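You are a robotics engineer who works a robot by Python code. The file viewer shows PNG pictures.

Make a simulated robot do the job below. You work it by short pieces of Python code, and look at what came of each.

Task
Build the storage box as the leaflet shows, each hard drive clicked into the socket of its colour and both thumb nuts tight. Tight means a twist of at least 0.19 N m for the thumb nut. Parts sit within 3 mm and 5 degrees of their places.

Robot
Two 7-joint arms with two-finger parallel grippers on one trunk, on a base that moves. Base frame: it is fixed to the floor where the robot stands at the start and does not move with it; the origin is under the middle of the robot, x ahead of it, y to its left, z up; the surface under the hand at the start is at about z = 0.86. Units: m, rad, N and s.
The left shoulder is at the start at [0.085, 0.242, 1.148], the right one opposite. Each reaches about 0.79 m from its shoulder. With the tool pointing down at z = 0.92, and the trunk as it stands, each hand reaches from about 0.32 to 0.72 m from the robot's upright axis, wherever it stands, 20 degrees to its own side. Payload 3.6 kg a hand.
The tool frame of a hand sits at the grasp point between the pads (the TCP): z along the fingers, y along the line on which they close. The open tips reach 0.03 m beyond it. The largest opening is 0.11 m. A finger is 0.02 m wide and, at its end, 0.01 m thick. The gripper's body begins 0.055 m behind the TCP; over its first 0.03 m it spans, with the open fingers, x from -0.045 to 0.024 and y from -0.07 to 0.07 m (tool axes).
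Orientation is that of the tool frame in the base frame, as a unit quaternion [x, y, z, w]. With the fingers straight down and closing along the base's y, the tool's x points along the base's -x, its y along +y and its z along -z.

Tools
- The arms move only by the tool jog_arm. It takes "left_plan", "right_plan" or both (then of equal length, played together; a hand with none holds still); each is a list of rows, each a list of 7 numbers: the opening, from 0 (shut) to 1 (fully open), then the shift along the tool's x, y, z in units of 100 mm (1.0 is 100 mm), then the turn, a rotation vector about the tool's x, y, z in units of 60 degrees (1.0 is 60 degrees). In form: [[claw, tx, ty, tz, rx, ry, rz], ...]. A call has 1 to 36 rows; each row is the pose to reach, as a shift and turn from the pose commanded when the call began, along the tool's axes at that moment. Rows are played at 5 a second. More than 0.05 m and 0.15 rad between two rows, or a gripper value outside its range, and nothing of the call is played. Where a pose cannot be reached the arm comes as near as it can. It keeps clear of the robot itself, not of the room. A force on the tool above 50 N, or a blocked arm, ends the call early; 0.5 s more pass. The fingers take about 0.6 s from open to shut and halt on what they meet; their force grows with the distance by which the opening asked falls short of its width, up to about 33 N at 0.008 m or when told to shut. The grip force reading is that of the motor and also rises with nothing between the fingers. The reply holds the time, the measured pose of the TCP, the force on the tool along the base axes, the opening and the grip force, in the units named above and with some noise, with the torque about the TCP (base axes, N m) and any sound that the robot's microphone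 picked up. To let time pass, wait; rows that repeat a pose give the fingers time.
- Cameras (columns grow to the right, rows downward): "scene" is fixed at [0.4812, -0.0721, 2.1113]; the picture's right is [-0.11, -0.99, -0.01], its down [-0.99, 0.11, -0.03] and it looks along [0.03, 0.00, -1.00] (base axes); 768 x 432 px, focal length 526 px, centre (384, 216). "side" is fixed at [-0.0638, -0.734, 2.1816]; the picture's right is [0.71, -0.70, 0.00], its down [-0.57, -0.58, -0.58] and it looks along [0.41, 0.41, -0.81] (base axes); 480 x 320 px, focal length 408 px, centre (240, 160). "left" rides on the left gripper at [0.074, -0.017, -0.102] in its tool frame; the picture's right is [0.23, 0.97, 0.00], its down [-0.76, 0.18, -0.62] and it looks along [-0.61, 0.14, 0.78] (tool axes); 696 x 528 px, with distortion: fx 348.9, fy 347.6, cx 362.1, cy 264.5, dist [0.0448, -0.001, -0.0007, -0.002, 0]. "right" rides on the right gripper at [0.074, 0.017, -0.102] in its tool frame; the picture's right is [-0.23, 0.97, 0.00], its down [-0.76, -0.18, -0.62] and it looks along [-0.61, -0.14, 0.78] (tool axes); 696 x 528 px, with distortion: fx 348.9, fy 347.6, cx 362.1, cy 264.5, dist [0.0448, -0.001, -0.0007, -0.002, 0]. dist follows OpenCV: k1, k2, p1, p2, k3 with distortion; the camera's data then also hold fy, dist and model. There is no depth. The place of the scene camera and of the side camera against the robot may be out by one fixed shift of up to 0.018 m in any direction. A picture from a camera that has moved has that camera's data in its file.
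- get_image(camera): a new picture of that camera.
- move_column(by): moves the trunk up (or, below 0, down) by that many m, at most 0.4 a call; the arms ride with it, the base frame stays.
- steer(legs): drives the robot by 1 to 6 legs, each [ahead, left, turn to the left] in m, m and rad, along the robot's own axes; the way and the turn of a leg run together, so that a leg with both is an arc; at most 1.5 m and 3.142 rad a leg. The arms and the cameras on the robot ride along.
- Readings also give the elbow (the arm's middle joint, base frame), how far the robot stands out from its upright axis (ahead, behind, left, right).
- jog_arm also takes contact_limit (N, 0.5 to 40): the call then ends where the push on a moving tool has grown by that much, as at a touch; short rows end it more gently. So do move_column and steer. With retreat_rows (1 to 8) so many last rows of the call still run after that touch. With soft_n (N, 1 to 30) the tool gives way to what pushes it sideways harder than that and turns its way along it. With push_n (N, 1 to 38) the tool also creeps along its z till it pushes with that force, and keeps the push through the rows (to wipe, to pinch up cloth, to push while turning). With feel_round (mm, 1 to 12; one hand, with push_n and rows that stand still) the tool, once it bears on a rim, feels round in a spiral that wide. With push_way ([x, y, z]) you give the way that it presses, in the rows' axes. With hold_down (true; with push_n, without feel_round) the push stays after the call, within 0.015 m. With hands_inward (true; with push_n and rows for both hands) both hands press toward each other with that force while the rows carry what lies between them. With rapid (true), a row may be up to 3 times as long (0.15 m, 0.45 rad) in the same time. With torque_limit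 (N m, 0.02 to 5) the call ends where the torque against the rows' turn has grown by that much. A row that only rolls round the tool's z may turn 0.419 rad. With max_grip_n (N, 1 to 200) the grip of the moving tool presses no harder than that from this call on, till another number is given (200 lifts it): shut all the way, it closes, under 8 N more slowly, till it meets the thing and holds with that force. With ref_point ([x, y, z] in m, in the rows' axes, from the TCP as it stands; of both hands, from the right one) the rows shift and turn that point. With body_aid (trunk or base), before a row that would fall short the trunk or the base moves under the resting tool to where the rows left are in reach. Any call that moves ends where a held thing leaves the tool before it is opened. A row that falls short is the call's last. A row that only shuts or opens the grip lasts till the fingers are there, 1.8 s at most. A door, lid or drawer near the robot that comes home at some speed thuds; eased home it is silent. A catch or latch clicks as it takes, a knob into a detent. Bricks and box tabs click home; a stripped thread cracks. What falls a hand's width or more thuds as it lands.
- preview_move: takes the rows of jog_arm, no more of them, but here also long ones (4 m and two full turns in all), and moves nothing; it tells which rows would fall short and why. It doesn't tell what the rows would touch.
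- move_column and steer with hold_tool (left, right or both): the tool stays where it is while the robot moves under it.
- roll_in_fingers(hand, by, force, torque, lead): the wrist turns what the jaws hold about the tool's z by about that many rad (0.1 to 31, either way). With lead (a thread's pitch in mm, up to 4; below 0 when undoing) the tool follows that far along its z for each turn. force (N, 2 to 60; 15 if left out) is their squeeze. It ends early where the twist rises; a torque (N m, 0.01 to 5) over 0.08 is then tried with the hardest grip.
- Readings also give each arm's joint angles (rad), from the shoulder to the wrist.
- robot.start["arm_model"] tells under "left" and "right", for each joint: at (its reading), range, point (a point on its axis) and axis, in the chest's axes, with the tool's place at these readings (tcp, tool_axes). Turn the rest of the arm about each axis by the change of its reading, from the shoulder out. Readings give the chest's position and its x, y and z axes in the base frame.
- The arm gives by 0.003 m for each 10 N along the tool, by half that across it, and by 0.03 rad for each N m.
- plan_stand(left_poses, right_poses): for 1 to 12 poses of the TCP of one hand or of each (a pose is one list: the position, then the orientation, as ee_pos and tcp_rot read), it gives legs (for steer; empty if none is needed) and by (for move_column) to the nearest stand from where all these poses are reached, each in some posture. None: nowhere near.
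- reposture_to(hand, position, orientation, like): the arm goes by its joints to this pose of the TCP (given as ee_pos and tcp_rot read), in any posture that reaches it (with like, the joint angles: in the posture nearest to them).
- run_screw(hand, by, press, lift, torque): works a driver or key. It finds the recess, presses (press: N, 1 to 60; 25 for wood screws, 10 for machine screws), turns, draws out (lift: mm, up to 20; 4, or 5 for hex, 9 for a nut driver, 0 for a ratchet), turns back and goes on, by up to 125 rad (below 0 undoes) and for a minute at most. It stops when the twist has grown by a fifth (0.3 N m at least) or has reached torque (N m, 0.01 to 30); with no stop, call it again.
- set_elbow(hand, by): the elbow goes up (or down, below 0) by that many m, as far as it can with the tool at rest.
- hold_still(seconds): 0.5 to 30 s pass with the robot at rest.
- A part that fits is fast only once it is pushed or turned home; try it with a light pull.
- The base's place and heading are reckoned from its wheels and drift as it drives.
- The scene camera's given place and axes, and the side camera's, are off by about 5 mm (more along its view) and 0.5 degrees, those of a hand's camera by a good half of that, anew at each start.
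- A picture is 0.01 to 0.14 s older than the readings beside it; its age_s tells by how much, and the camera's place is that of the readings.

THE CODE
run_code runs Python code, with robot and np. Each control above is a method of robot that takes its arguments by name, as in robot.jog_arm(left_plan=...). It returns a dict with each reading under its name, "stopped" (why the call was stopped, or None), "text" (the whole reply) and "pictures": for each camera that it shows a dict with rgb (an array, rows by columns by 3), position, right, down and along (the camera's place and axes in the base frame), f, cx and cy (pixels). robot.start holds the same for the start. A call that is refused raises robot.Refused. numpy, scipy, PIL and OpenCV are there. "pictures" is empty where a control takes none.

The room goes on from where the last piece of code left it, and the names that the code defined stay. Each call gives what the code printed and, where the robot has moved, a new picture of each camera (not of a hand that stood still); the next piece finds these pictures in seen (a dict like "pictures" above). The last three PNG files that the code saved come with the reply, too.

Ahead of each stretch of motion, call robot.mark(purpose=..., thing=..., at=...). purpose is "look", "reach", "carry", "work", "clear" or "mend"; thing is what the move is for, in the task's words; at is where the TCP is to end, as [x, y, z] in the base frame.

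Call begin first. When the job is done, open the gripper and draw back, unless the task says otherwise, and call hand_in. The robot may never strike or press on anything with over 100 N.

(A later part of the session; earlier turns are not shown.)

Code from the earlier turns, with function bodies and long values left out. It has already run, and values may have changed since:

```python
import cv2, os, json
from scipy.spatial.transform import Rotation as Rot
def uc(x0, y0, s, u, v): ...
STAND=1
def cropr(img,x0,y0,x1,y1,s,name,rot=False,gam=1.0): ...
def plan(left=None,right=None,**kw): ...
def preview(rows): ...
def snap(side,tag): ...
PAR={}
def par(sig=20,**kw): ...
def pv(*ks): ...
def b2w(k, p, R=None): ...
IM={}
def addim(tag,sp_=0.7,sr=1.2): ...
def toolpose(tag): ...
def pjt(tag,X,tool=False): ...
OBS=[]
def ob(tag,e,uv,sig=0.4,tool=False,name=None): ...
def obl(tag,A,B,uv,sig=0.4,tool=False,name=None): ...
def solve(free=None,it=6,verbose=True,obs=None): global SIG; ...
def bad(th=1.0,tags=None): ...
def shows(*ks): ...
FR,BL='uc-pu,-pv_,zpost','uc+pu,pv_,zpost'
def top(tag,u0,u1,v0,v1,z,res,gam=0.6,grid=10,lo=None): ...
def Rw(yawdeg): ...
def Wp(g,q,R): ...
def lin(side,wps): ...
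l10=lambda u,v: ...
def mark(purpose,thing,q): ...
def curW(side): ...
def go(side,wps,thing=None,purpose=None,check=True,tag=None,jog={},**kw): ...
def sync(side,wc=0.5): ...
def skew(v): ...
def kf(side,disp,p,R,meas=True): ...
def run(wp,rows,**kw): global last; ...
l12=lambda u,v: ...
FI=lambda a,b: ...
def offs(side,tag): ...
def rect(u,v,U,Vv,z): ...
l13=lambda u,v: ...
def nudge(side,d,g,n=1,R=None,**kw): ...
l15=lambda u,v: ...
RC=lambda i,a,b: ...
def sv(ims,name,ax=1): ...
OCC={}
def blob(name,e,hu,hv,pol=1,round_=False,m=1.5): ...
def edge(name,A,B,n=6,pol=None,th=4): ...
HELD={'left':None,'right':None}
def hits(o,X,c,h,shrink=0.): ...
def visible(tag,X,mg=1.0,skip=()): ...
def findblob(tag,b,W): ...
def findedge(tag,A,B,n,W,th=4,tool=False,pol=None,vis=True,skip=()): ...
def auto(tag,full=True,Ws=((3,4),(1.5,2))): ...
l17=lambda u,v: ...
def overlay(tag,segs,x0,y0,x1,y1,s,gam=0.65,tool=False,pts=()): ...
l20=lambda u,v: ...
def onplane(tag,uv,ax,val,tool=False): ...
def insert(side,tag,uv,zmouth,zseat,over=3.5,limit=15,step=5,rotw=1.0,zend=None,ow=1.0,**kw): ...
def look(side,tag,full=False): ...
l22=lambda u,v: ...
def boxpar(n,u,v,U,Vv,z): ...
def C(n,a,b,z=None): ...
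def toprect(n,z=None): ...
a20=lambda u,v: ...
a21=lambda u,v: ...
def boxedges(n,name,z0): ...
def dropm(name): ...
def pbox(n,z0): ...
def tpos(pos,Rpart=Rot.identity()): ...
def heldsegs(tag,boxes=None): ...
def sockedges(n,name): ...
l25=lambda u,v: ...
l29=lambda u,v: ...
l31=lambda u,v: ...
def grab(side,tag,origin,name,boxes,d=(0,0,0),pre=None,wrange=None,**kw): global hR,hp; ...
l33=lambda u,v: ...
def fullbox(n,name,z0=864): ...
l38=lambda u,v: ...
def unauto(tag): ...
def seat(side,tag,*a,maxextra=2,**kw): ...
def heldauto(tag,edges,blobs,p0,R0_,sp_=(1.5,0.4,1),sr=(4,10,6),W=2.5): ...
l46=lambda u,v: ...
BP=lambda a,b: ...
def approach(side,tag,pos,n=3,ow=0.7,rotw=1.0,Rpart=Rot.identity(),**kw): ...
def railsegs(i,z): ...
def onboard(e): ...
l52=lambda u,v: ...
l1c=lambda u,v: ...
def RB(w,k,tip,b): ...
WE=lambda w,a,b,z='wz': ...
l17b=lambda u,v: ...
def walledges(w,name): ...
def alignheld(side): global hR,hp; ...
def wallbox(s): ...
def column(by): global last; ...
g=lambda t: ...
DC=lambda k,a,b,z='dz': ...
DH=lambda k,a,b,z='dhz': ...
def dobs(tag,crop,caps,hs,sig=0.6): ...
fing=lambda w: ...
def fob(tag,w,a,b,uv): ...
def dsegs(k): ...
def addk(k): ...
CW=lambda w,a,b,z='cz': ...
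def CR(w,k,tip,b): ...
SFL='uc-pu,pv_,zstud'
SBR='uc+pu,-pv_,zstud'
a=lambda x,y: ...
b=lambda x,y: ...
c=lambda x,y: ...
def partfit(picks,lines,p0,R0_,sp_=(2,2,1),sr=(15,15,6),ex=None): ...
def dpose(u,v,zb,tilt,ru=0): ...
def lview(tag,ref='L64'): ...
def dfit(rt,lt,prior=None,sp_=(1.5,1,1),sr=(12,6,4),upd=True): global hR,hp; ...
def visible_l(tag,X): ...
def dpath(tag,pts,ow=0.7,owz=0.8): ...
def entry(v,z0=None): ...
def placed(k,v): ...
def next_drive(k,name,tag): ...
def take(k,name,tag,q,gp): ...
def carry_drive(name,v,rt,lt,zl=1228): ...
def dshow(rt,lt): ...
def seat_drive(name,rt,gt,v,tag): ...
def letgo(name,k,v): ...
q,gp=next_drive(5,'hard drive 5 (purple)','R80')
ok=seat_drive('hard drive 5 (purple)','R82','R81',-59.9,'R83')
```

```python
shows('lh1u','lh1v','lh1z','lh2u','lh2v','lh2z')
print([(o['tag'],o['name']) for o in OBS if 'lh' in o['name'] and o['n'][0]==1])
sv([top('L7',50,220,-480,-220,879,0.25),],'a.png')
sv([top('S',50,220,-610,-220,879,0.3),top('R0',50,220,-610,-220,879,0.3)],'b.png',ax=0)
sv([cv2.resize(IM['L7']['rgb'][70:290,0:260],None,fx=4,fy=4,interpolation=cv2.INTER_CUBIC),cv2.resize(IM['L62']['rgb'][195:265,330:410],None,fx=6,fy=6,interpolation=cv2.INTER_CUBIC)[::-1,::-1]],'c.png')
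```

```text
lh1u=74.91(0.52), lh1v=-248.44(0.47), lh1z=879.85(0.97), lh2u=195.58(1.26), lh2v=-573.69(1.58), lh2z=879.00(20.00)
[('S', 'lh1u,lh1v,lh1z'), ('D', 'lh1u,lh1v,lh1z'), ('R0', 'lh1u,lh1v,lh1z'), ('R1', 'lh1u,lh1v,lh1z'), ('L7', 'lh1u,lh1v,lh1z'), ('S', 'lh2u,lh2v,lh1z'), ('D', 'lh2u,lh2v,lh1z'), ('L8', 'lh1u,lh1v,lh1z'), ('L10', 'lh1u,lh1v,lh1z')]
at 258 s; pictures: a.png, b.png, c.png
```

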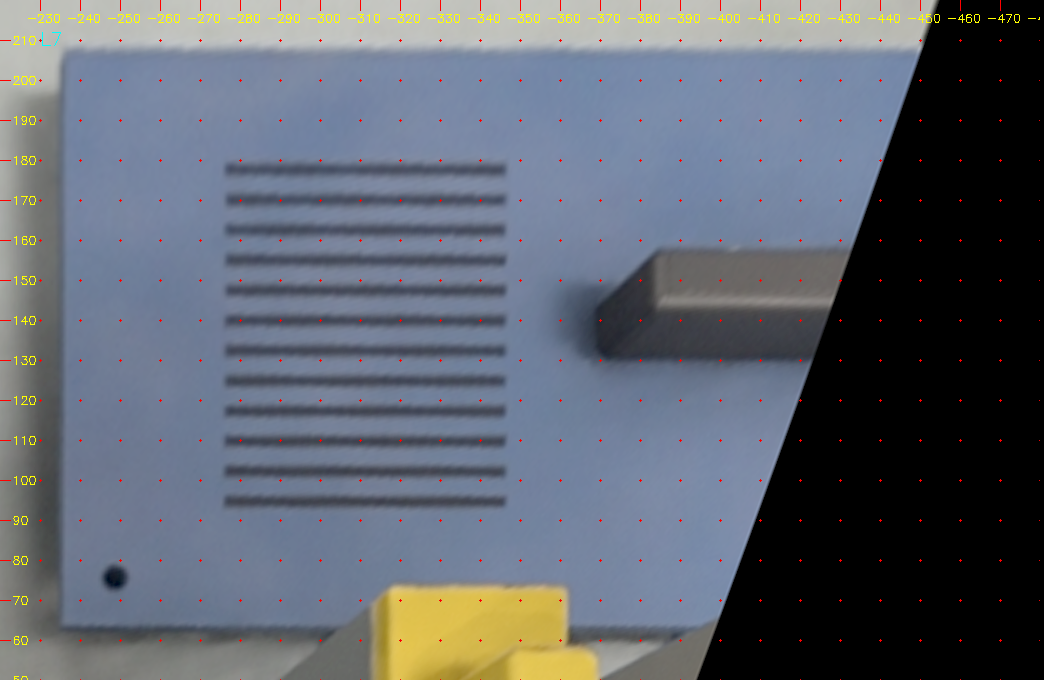

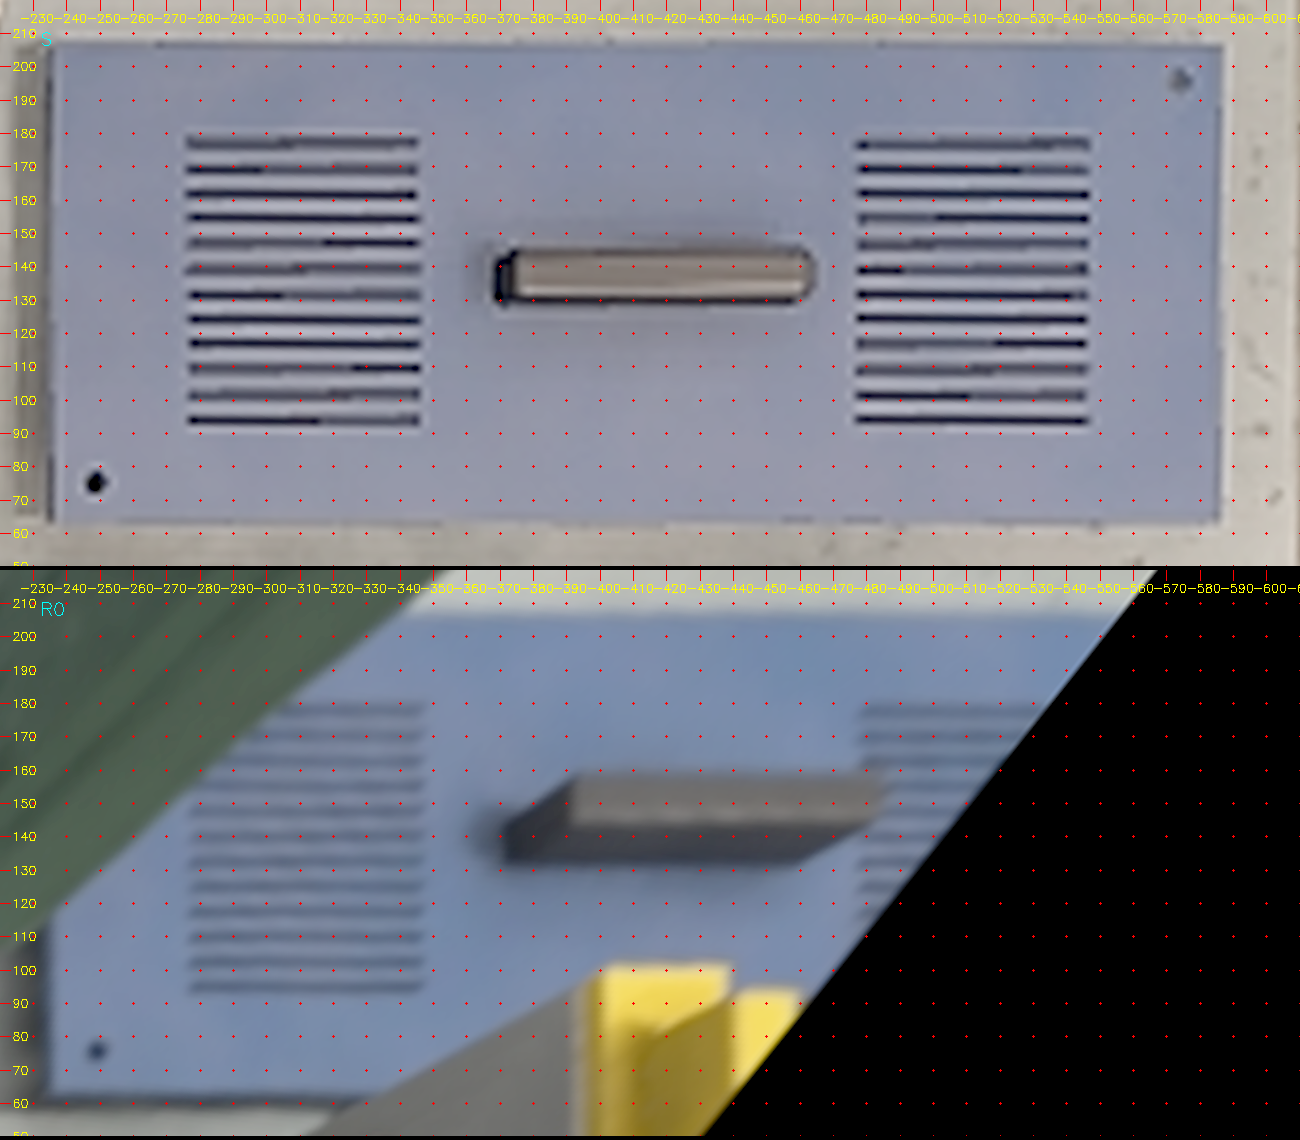

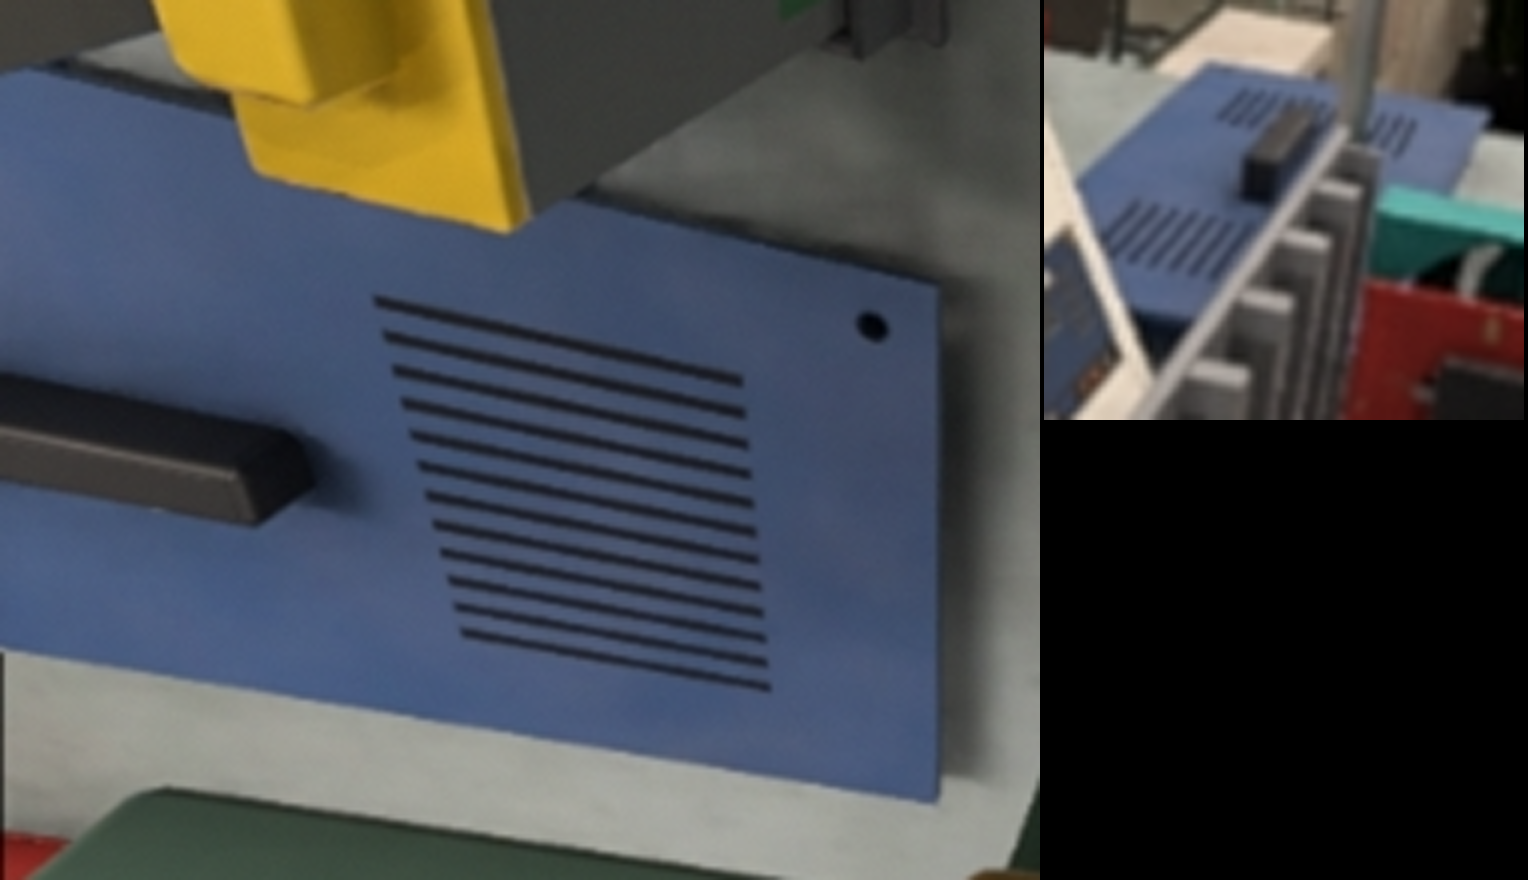

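```python
d=np.mean([robot.get_image(camera='side')['pictures']['side']['rgb'].astype(float) for _ in range(4)],0).astype(np.uint8)
cropr(d,275,185,400,305,8,'a.png',gam=0.8)
l=np.mean([robot.get_image(camera='left')['pictures']['left']['rgb'].astype(float) for _ in range(3)],0).astype(np.uint8)
sv([cv2.resize((255*(IM['L62']['rgb'][200:262,335:415]/255.)**0.55).astype(np.uint8),None,fx=14,fy=14,interpolation=cv2.INTER_CUBIC)[::-1,::-1]],'b.png')
sv([cv2.resize((255*(IM['R1']['rgb'][170:270,200:345]/255.)**0.6).astype(np.uint8),None,fx=6,fy=6,interpolation=cv2.INTER_CUBIC),cv2.resize((255*(IM['L62']['rgb'][40:130,485:560]/255.)**0.8).astype(np.uint8),None,fx=7,fy=7,interpolation=cv2.INTER_CUBIC)[::-1,::-1]],'c.png')
```

```text
at 258 s; pictures: a.png, b.png, c.png
```

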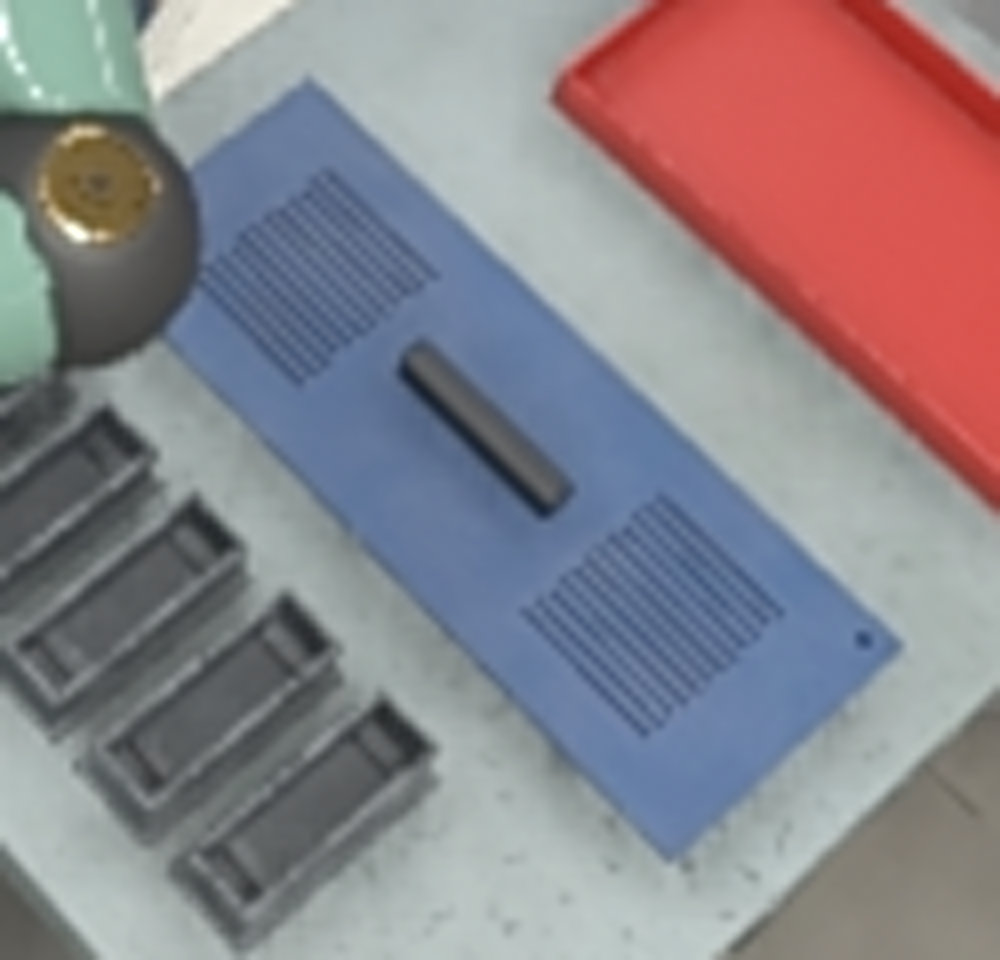

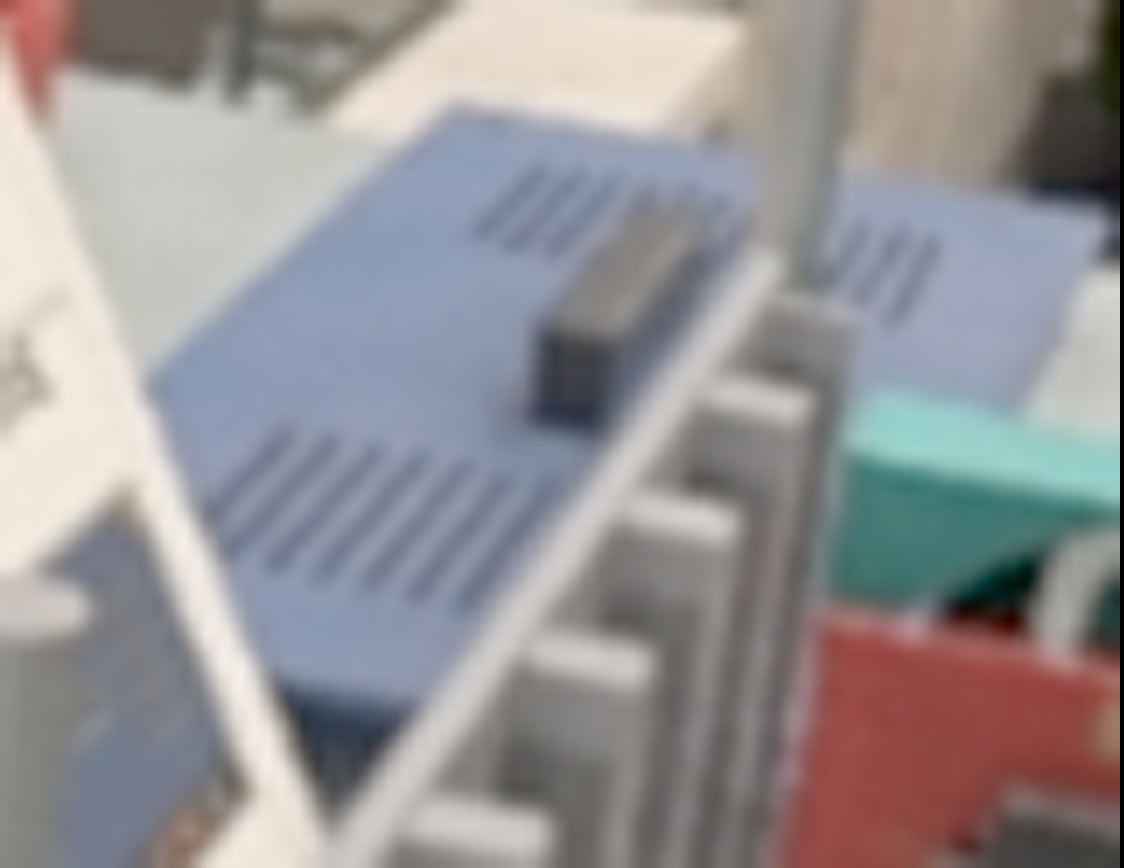

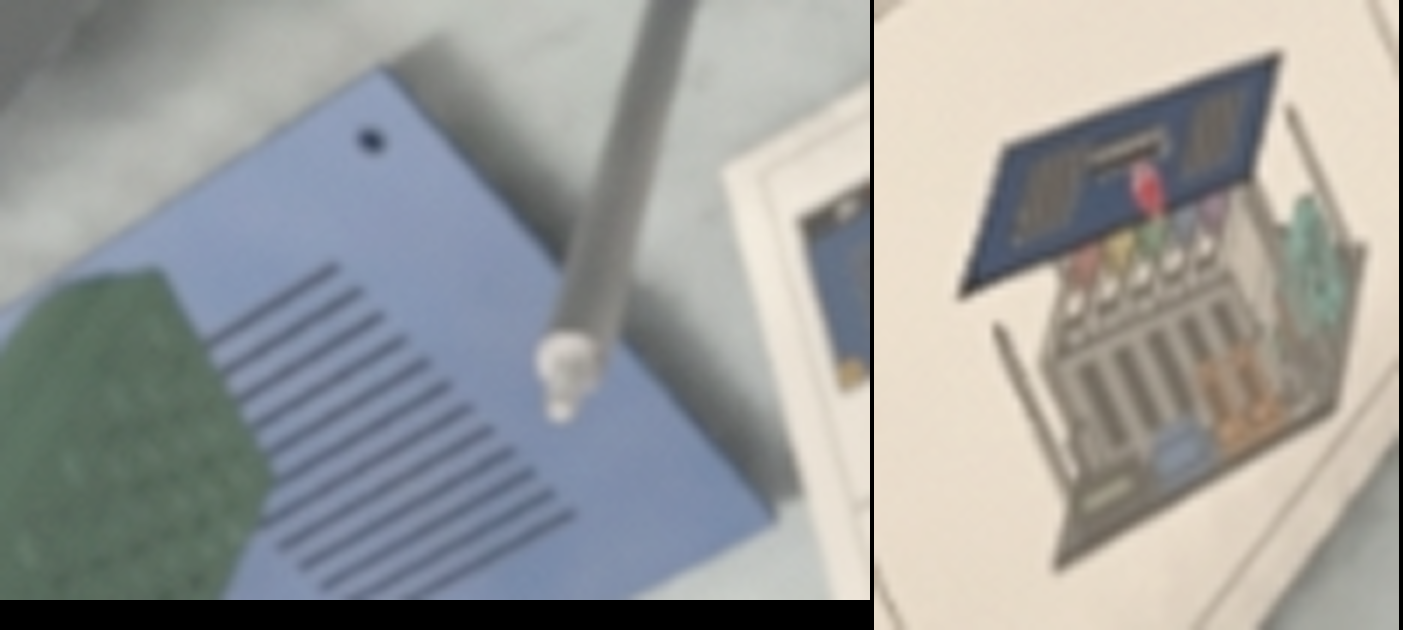

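```python
par(Lu=135.2,Lv=-411.2,LU=72,LV=175.5,Lz=880,Hu=1,Hv=-1,HU=7,HV=43,Hz=900,Su=0.5,Sp=7.55,Sv0=65,Sv1=135); par(3,Lt=0)
def LP(a,b,du,dv,z='Lz'): return f'Lu+{a}+{-dv/1000}*Lt,Lv+{b}+{du/1000}*Lt,{z}'
LC=lambda a,b:LP(f'{a}*LU',f'{b}*LV',a*72,b*175)
HC=lambda a,b,z='Hz':LP(f'Hu+{a}*HU',f'Hv+{b}*HV',a*7,b*43,z)
SL=lambda i,s,e:LP(f'Su+{i-5.5}*Sp',f'{s}*Sv{e}',(i-5.5)*7.5,s*(65,135)[e])
H1=LP('-pu','pv_',-60,162); H2=LP('pu','-pv_',60,-162)
for o in list(OBS):
    if o['name'].startswith('lh') and o['n'][0]==1: ob(o['tag'],H1 if 'lh1u' in o['name'] else H2,o['uv'],o['sig'])
OBS[:]=[o for o in OBS if not o['name'].startswith('lh') and not any(k.startswith('lh') for x in o['P'] for k in x.d)]
dropm('lid')
rp=lambda t,u,v:pjt(t,[u,v,879.])[0]
l7=lambda x,y:uc(0,70,4,x,y)
for e,uv in[(LC(-1,1),l7(938,289)),(LC(1,1),l7(938,803)),(SL(0,1,0),l7(374,300)),(SL(0,1,1),l7(743,381)),(SL(11,1,0),l7(461,632)),(SL(11,1,1),l7(771,688)),(HC(-1,1),l7(240,474)),(HC(1,1),l7(256,526)),(HC(-1,1,'Lz'),l7(296,430)),(HC(1,1,'Lz'),l7(316,482))]: ob('L7',e,uv,0.5 if 'H' not in e else 0.8)
for e,uv in[(HC(-1,1),rp('R0',143.5,-391)),(HC(1,1),rp('R0',158.5,-392)),(HC(-1,-1),rp('R0',143.5,-481)),(HC(-1,1,'Lz'),rp('R0',131,-371)),(HC(-1,-1,'Lz'),rp('R0',131,-459))]: ob('R0',e,uv,0.9)
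for e,uv in[(LC(-1,1),rp('S',63.2,-235.5)),(LC(1,1),rp('S',207,-235.5)),(LC(1,-1),rp('S',206.6,-586.6)),(LC(-1,-1),rp('S',63,-586)),(HC(0,1),rp('S',137.7,-374.5)),(HC(0,-1),rp('S',137.7,-464.5))]+[(SL(i,s,e),rp('S',u,v)) for i,u in((0,94),(11,176.8)) for s,e,v in((1,1,-276.3),(1,0,-346.2),(-1,0,-476.6),(-1,1,-546.8))]: ob('S',e,uv,0.35)
r1=lambda x,y:uc(200,170,6,x,y)
for e,uv in[(LC(-1,1),r1(383,66)),(LC(1,1),r1(777,521)),(SL(0,1,1),r1(338,265)),(SL(11,1,1),r1(577,513))]: ob('R1',e,uv,0.5)
dd=lambda x,y:uc(275,185,8,x,y)
for e,uv in[(LC(1,1),dd(309,76)),(LC(1,-1),dd(904,645)),(LC(-1,-1),dd(675,860))]: ob('D',e,uv,0.5)
solve(); bad(1.2,['L7','R0','R1','S','D']); LK='Lu Lv LU LV Lz Lt Hu Hv HU HV Hz Su Sp Sv0 Sv1'.split(); shows(*LK)
```

```text
n 2291 cost 900.5 last step 0.004
[('R0', '-PU,-PV,zp', np.float64(-1.5)), ('R0', 'sbu+-1*sbU,sbv+1*sbV,sbz', np.float64(1.4)), ('R0', 'sdu+-1*sdU,sdv+-1*sdV,sdz', np.float64(2.1)), ('R1', 'k4u+1*dU,k4v+1*dV,dz', np.float64(1.2)), ('R1', 'k2u+dhu+-1*dhU,k2v+1*dhV,d', np.float64(1.7)), ('R1', 'k4u+dhu+-1*dhU,k4v+1*dhV,d', np.float64(1.7)), ('R1', 'k4u+dhu+1*dhU,k4v+-1*dhV,d', np.float64(-1.2)), ('R0', 'Lu+Hu+-1*HU+0.043*Lt,Lv+Hv', np.float64(-1.2))]
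Lu=134.56(0.43), Lv=-410.28(0.42), LU=71.33(0.26), LV=175.26(0.30), Lz=880.56(0.69), Lt=-0.45(1.30), Hu=0.67(0.43), Hv=-1.37(0.51), HU=6.32(0.34), HV=43.81(0.37), Hz=899.15(0.91), Su=0.50(0.26), Sp=7.52(0.03), Sv0=64.96(0.29), Sv1=134.91(0.29)
at 258 s; pictures: none, as the robot has not moved
```

```python
letgo('hard drive 5 (purple)',5,-59.9)
gp=np.array([135.1,-410.6,917.5]); q=curW('right')[0]
wps=[(0.28,[20,-85,1100],-175),(0.3,[40,-215,1098],-148),(0.3,[125,-390,1010],-97),(0.3,gp+[0,0,40],-90),(0.3,gp,-90)]
wp,rows=plan(right=[Wp(*w) for w in wps],blend=[0.02,0.05,0.04,0.02],vmax=0.045,wmax=0.14)
print(preview(rows)); print([b2w(STAND,p).round(0).astype(int).tolist() for g_,p,R in wp['right']])
```

```text
right t=259.8 stop=None at [  13.7  -59.5 1078.3] err [-1.1 -0.4 -0.4] rot [-1.1  3.2  3. ] F [0.2 0.8 0. ] M [0.01 0.01 0.  ] w 27.6 gf 0.0
   q [ 1.61  0.39 -1.35  1.78 -2.39  2.22  0.58]
every row is in reach
[[18, -74, 1091], [23, -105, 1100], [29, -141, 1099], [34, -177, 1098], [42, -210, 1094], [53, -240, 1085], [65, -266, 1072], [78, -292, 1059], [90, -318, 1046], [103, -344, 1033], [115, -370, 1019], [127, -395, 995], [134, -409, 956], [135, -411, 928], [135, -411, 918]]
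at 260 s; pictures: scene, right, side
```

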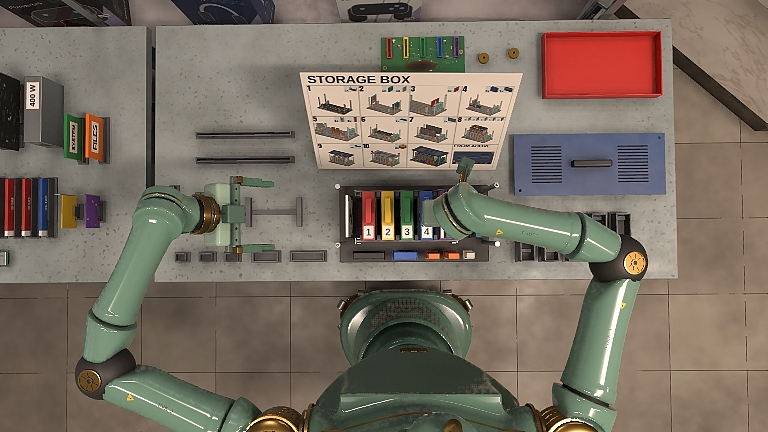

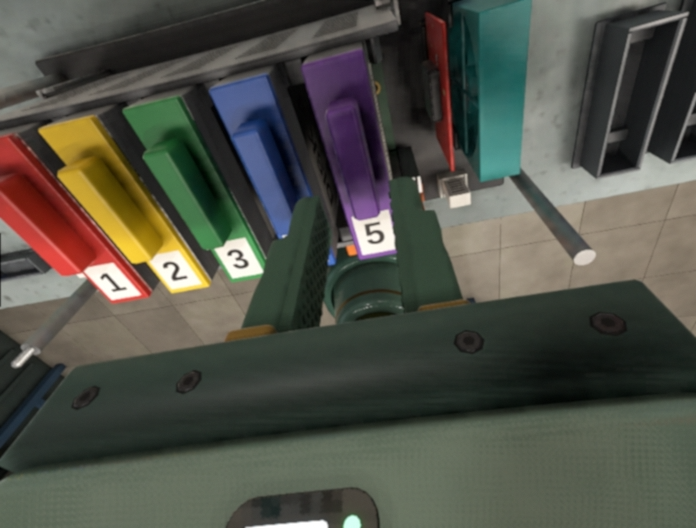

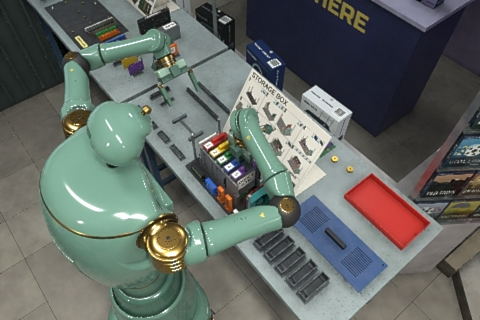

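```python
snap('right','R84'); addim('R84'); IM['R84']['held']=None
PC=lambda k,a,b:f'q{k}u+{a}*dU,q{k}v+{b}*dV,q{k}z'
PH=lambda k,a,b:f'q{k}u+dhu+{a}*dhU,q{k}v+{b}*dhV,q{k}z+16.4'
for k in range(1,6): par(2,**{f'q{k}u':15,f'q{k}v':140.1-40*k,f'q{k}z':1019.7})
ob('R84',FR,(583.5,256.5),0.6); ob('R84',SFL,(19,362),0.8)
auto('R84',False)
cs=((-1,-1),(-1,1),(1,1),(1,-1))
psegs=[(f(k,*cs[i]),f(k,*cs[(i+1)%4])) for k in range(1,6) for f in(PC,PH) for i in range(4)]
sv([overlay('R84',psegs,0,20,450,320,3)],'a.png')
```

```text
R84: 1 blobs 12 edge pts, rms 1.01 out 5; tool [  13.7   -59.36 1078.58] +- [0.19 0.19 0.25] xyz-rot [   1.12    1.2  -179.89] d [-0.   0.1  0.3  0.5  0.4 -0.8]
at 260 s; pictures: a.png
```

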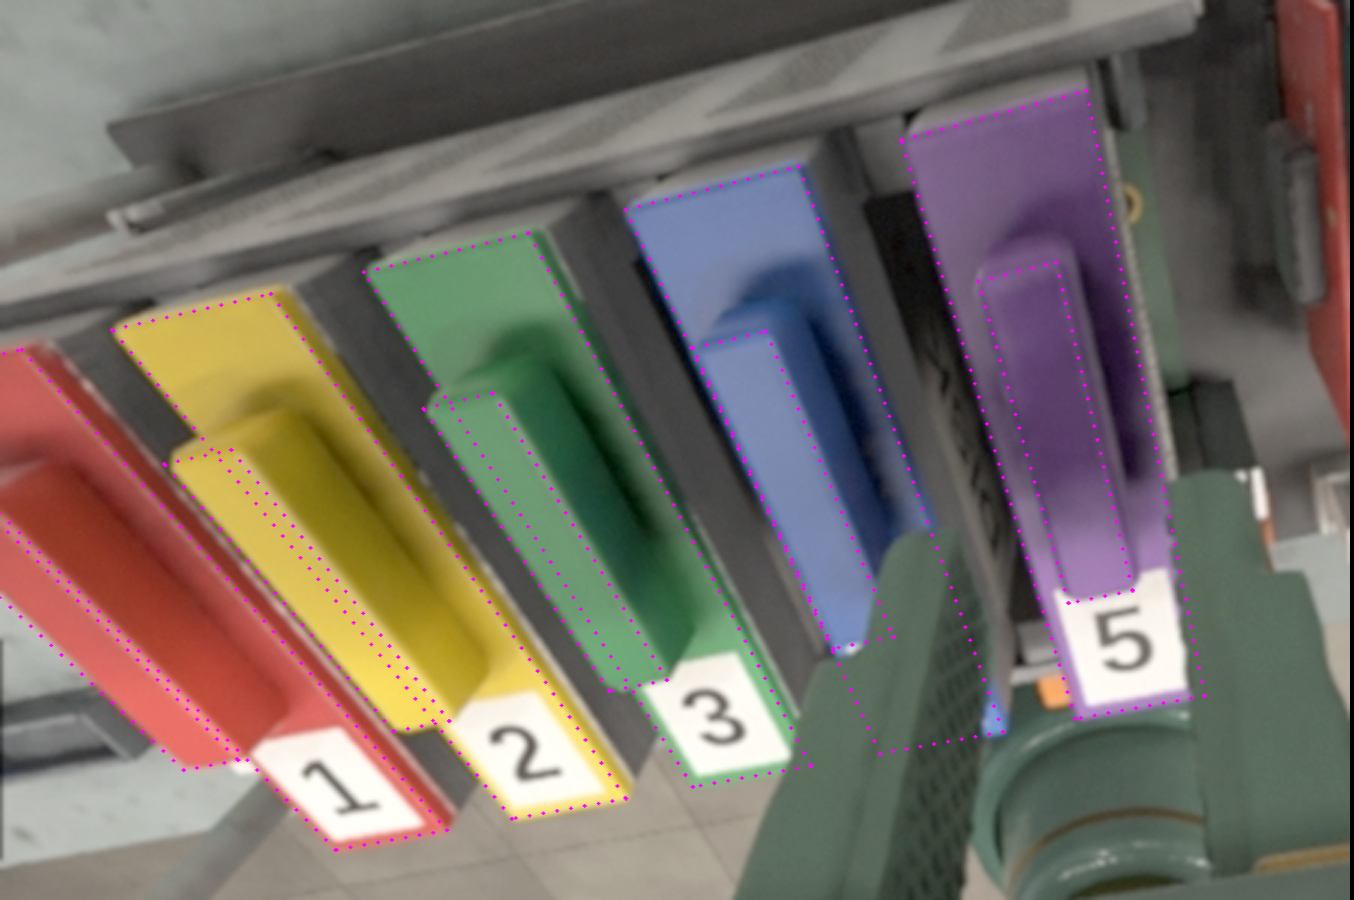

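```python
unauto('R84')
mark('reach','lid',gp); r=run(wp,rows); snap('right','R85'); addim('R85'); IM['R85']['held']=None
lsegs=[(f(*cs[i]),f(*cs[(i+1)%4])) for f in(LC,HC) for i in range(4)]+[(SL(i,s,0),SL(i,s,1)) for i in range(12) for s in(-1,1)]
for a_ in(-1,1): edge('lid',LP(f'{a_}*LU','-70',a_*72,-70),LP(f'{a_}*LU','110',a_*72,110),14)
sv([overlay('R85',lsegs,0,0,696,360,2)],'a.png')
```

```text
right t=263.4 stop=None at [ 136.9 -412.3  916.2] err [ 1.8 -1.7 -1.3] rot [-1.3  1.2  1.6] F [ 0.4 -0.2 -0.2] M [0.03 0.02 0.01] w 32.6 gf 0.0
   q [ 1.5   0.82 -1.66  1.04 -2.03  1.57 -1.81]
at 263 s; pictures: scene, right, side, a.png
```

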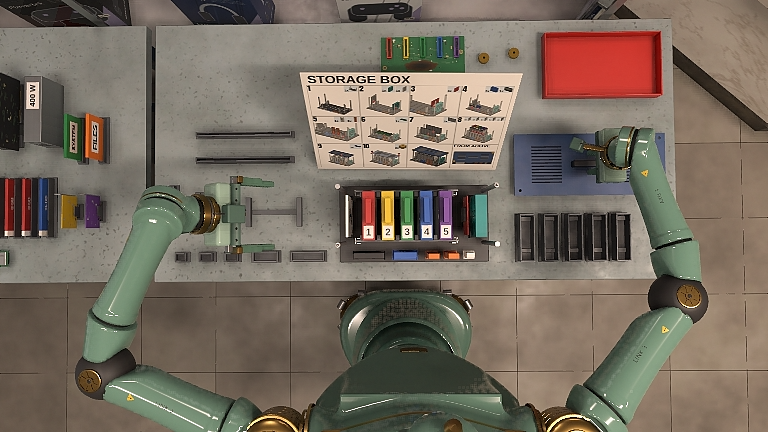

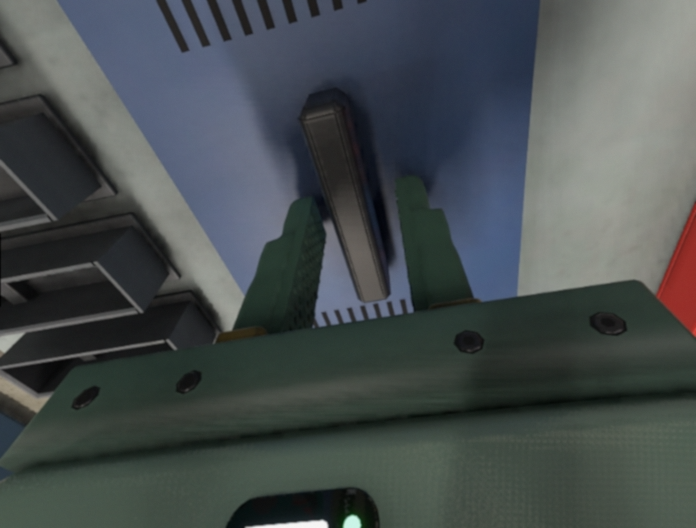

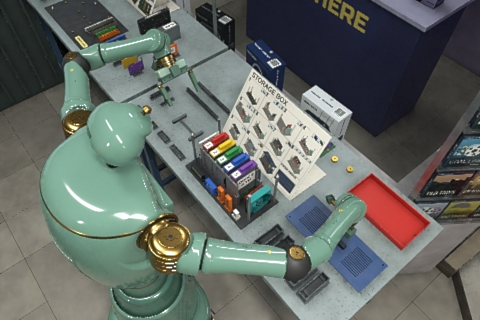

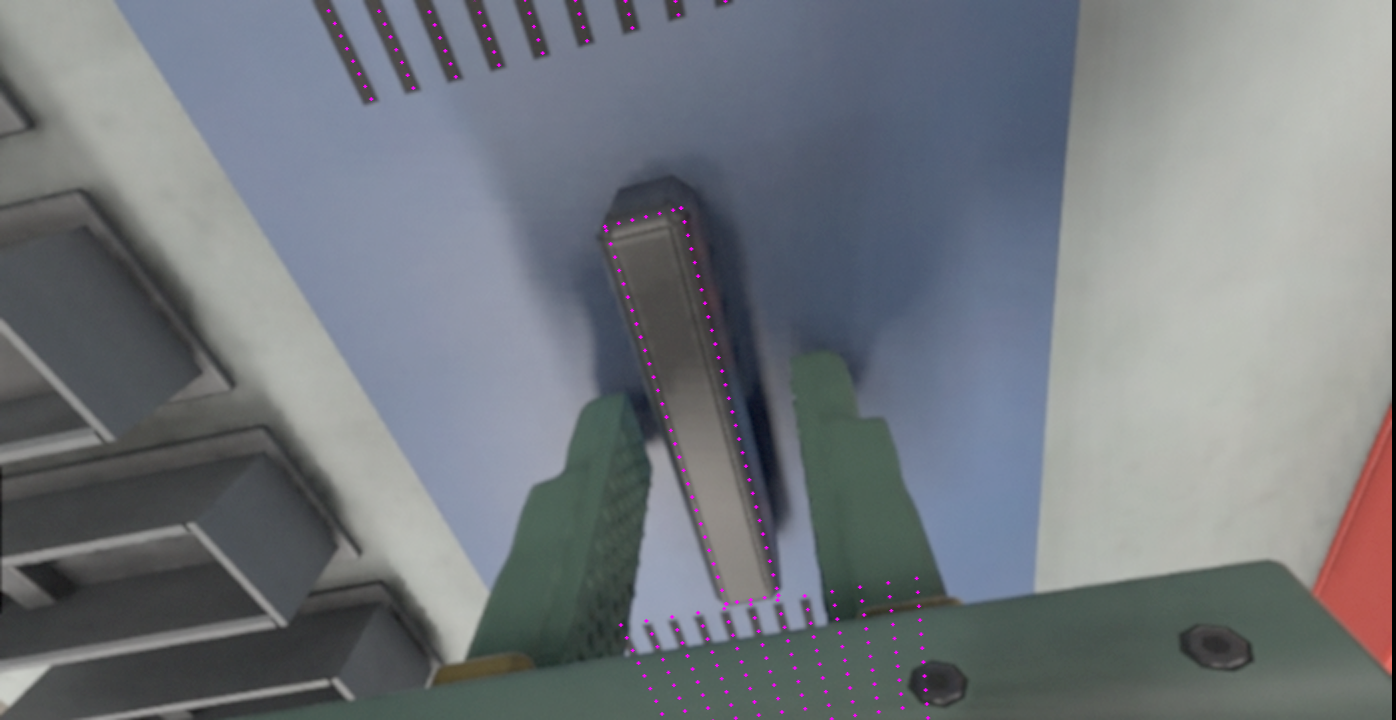

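```python
def slotpts(tag,f,W=2.5,ds=(3,10),vis=True):
    """f maps lid-frame points to the plate frame; returns line picks (A,B,uv) in the lid frame"""
    g=IM[tag]['rgb'].astype(np.float32).mean(2); out=[]; su,sp,s0,s1=pv('Su','Sp','Sv0','Sv1')
    hd=IM[tag].get('held'); IM[tag]['held']=None; oc=dict(OCC); OCC.clear()
    samp=lambda X:(lambda uv:None if (uv<1).any() or (uv[:,0]>694).any() or (uv[:,1]>526).any() else cv2.remap(g,uv[None,:,0].astype(np.float32),uv[None,:,1].astype(np.float32),cv2.INTER_CUBIC)[0])(pjt(tag,f(X)))
    for i in range(12):
        u=su+(i-5.5)*sp
        for s in(-1,1):
            for d in ds:
                v=s*(s0+d)
                if vis and not all(visible(tag,f(np.array([[u+e,v+e2,0.]]))[0],1.0) for e in(-3.7,3.7) for e2 in(-1.5,1.5)): continue
                t=np.arange(-3.7,3.71,0.1); pr=[samp(np.c_[u+t,np.full(len(t),v+e),0*t]) for e in(-1,0,1)]
                if any(p is None for p in pr): continue
                pr=np.mean(pr,0); w=np.maximum((pr.max()+pr.min())/2-pr,0)
                if pr.max()-pr.min()<12: continue
                c=(w*t).sum()/w.sum()
                if abs(c)>W: continue
                out.append(((u,s*s0,0),(u,s*s1,0),pjt(tag,f(np.array([[u+c,v,0]])))[0]))
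                if d==ds[0]:
                    t=np.arange(-3,3.01,0.1); pr=samp(np.c_[np.full(len(t),u+c),s*(s0+t),0*t])
                    if pr is None or pr[0]-pr[-1]<10: continue
                    e=t[0]+0.1*((pr-pr[-1])/(pr[0]-pr[-1])).sum()-0.05
                    out.append(((u-5,s*s0,0),(u+5,s*s0,0),pjt(tag,f(np.array([[u+c,s*(s0+e),0]])))[0]))
    IM[tag]['held']=hd; OCC.update(oc); return out
def lidloc(tag):
    for it in range(2):
        OBS[:]=[o for o in OBS if not(o['tag']==tag and o.get('auto')=='s')]
        o_=pv('Lu','Lv','Lz'); Rz=Rot.from_euler('z',PAR['Lt'][0]/1000); su,sp=pv('Su','Sp')
        for A,B,uv in slotpts(tag,lambda X:o_+Rz.apply(X)):
            s=int(np.sign(A[1]))
            if A[0]==B[0]: i=int(round((A[0]-su)/sp+5.5)); obl(tag,SL(i,s,0),SL(i,s,1),uv,0.4)
            else: obl(tag,SL(-1,s,0),SL(12,s,0),uv,0.5)
            OBS[-1]['auto']='s'
        q,R=auto(tag,it==1)
    return q,R
q,R=lidloc('R85'); shows(*LK); print(curW('right')[0], sum(o.get('auto')=='s' for o in OBS))
print(np.round([o['res'] for o in OBS if o['tag']=='R85'],1))
```

```text
R85: 0 blobs 17 edge pts, rms 0.31 out 0; tool [ 136.57 -411.84  915.04] +- [0.09 0.07 0.12] xyz-rot [ -2.54  -1.53 -90.  ] d [-0.3  0.4 -1.2 -0.2  1.3 -1.7]
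R85: 0 blobs 17 edge pts, rms 0.14 out 0; tool [ 136.69 -411.82  915.58] +- [0.09 0.07 0.12] xyz-rot [ -1.52  -1.31 -89.93] d [-0.2  0.4 -0.7  0.   0.3 -0.4]
Lu=134.75(0.34), Lv=-410.22(0.35), LU=71.53(0.22), LV=175.23(0.29), Lz=880.71(0.57), Lt=0.29(1.08), Hu=0.44(0.41), Hv=-1.38(0.50), HU=6.31(0.34), HV=43.80(0.37), Hz=899.28(0.84), Su=0.13(0.13), Sp=7.51(0.03), Sv0=64.93(0.28), Sv1=134.91(0.28)
[ 135.4232 -410.8347  917.3042] 11
[-0.1 -0.2 -0.1 -0.   0.1  0.1  0.3  0.2  0.   0.2 -0.4 -0.  -0.  -0.  -0.1  0.   0.1 -0.1 -0.   0.  -0.1 -0.2  0.   0.  -0.  -0.1 -0.  -0.2]
at 263 s; pictures: none, as the robot has not moved
```

```python
LB=[((0,0,-2),(71.5,175.2,2)),((0.3,-1,9.3),(6.5,43.8,9.3))]
ok=grab('right','R86','Lu,Lv,Lz','none',LB,d=(-1.1,0.9,-3.9),pre=0.22,wrange=(11,16)); print(ok)
IM['R86']['held']=None; q,R=lidloc('R86'); hp=R.inv().apply(pv('Lu','Lv','Lz')-q); hR=R.inv()*Rot.from_euler('z',PAR['Lt'][0]/1000); HELD['right']=(hp,hR,LB)
print(hp,(hR*Rw(-90)).as_rotvec()*1000)
sv([overlay('R86',lsegs,0,0,696,360,2)],'a.png')
```

```text
right t=264.9 stop=None at [ 135.6 -411.2  912.3] err [ 1.3 -1.3 -1.1] rot [-1.1  1.1  1.8] F [-0.4 -0.   0.3] M [-0.23 -0.17  0.  ] w 15.5 gf 33.0
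   q [ 1.49  0.82 -1.66  1.05 -2.03  1.56 -1.8 ]
R86: 0 blobs 17 edge pts, rms 0.07 out 0; tool [ 134.73 -411.22  912.08] +- [0.1  0.7  0.12] xyz-rot [ -1.34  -1.22 -89.89] d [-0.9 -0.  -0.2 -0.1  0.2 -0.2]
  in hand [ 1.04  0.07 31.36]
True
R86: 0 blobs 18 edge pts, rms 0.10 out 0; tool [ 134.77 -410.79  912.06] +- [0.09 0.07 0.11] xyz-rot [ -1.77  -1.21 -89.91] d [-0.9  0.4 -0.2 -0.1  0.6 -0.5]
R86: 0 blobs 18 edge pts, rms 0.10 out 0; tool [ 134.95 -410.95  912.1 ] +- [0.09 0.07 0.11] xyz-rot [ -1.52  -1.17 -89.9 ] d [-0.6  0.3 -0.2 -0.   0.3 -0.3]
[ 0.6649  0.0306 31.5445] [-1.5153  1.1701  1.1325]
at 265 s; pictures: scene, right, side, a.png
```

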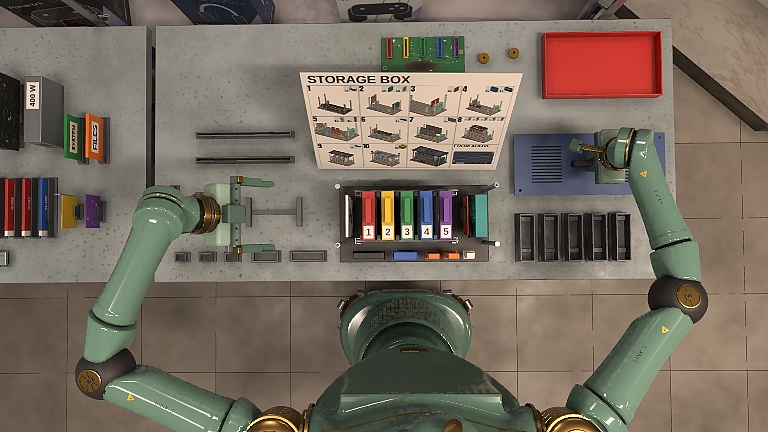

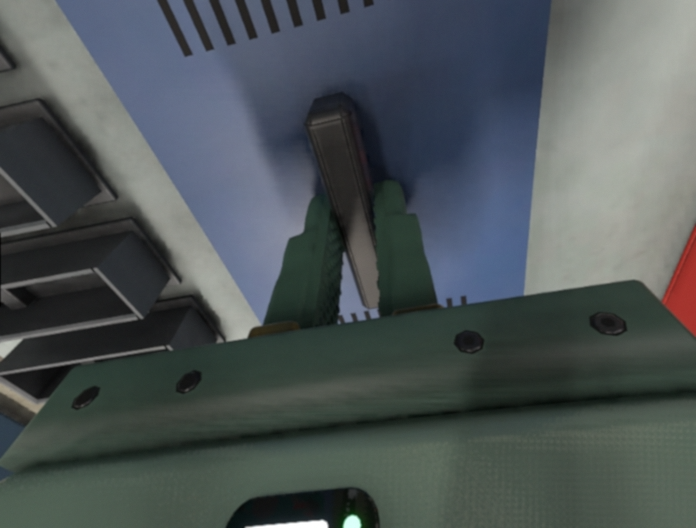

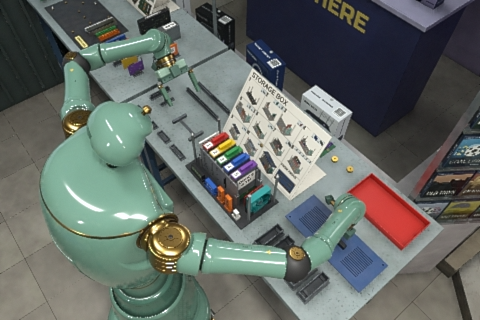

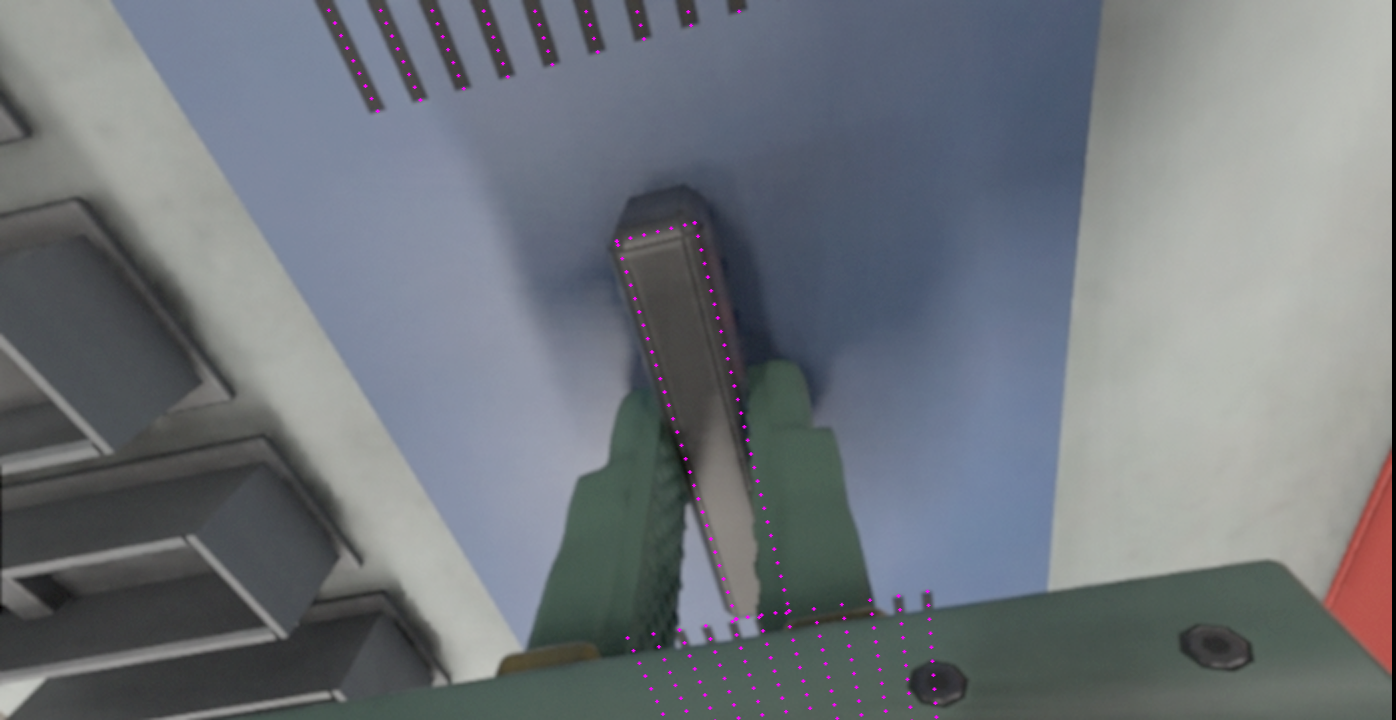

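```python
q0=curW('right')[0]; tq,tR=tpos(np.array([15.07,0,1072.])); h=tq[2]-1072
wps=[(0,[q0[0],q0[1],945+h],-90),(0,[45,-392,1066+h],-90),(0,[15,-320,1087+h],-90),(0,[15,-45,1085+h],tR),(0,tq,tR)]
wp,rows=plan(right=[Wp(*w) for w in wps],blend=[0.025,0.04,0.04,0.02],vmax=0.04)
t=preview(rows); print(t); print([(b2w(STAND,p)-[0,0,h]).round(0).astype(int).tolist() for g_,p,R in wp['right']])
if 'every row' in t:
    mark('carry','lid',tq+[0,0,-30]); r=run(wp,rows)
    snap('right','R87'); addim('R87'); IM['R87']['held']=HELD['right']; lview('L87'); IM['L87']['held']=None
    def lidsegs(tag):
        q,R=toolpose(tag); f=lambda X:q+R.apply(hp+hR.apply(X)); U_,V_=pv('LU','LV'); o=[]
        for z in(0,-4): o+=[(f([cs[i][0]*U_,cs[i][1]*V_,z]),f([cs[(i+1)%4][0]*U_,cs[(i+1)%4][1]*V_,z])) for i in range(4)]
        o+=[(f([(i-5.5)*7.51,s*65,0]),f([(i-5.5)*7.51,s*135,0])) for i in range(12) for s in(-1,1)]
        return o,[f([-59.93,162.04,0]),f([59.93,-162.04,0])]
    sg,hs=lidsegs('R87')
    sv([overlay('R87',sg,0,0,696,360,2)],'a.png')
    sv([overlay('L87',[],225,160,455,300,6,pts=hs+[SFL,SBR,BL,FR])[::-1,::-1]],'b.png')
```

```text
every row is in reach
[[134, -410, 899], [134, -410, 930], [120, -407, 965], [98, -403, 995], [76, -398, 1025], [53, -390, 1053], [34, -365, 1073], [22, -331, 1082], [16, -295, 1086], [15, -257, 1087], [15, -220, 1086], [15, -182, 1086], [15, -145, 1086], [15, -108, 1085], [15, -70, 1085], [15, -33, 1081], [15, -10, 1075], [15, -1, 1072]]
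right t=268.9 stop=None at [  13.7    0.5 1104.6] err [-1.4  1.2  1.1] rot [-2.1  1.9  0.1] F [-0.6  0.1 -3.9] M [ 0.   -0.02 -0.02] w 15.5 gf 33.1
   q [ 1.82  0.22 -1.5   1.62 -2.12  2.05 -0.85]
left drift [ 0.17 -0.02 -0.06 -0.   -0.16 -0.01] 5 [-0.1  0.1 -0.1 -0.3  0.2 -0.   0.2  0.  -0.1  0.1]
at 269 s; pictures: scene, right, side, a.png, b.png
```

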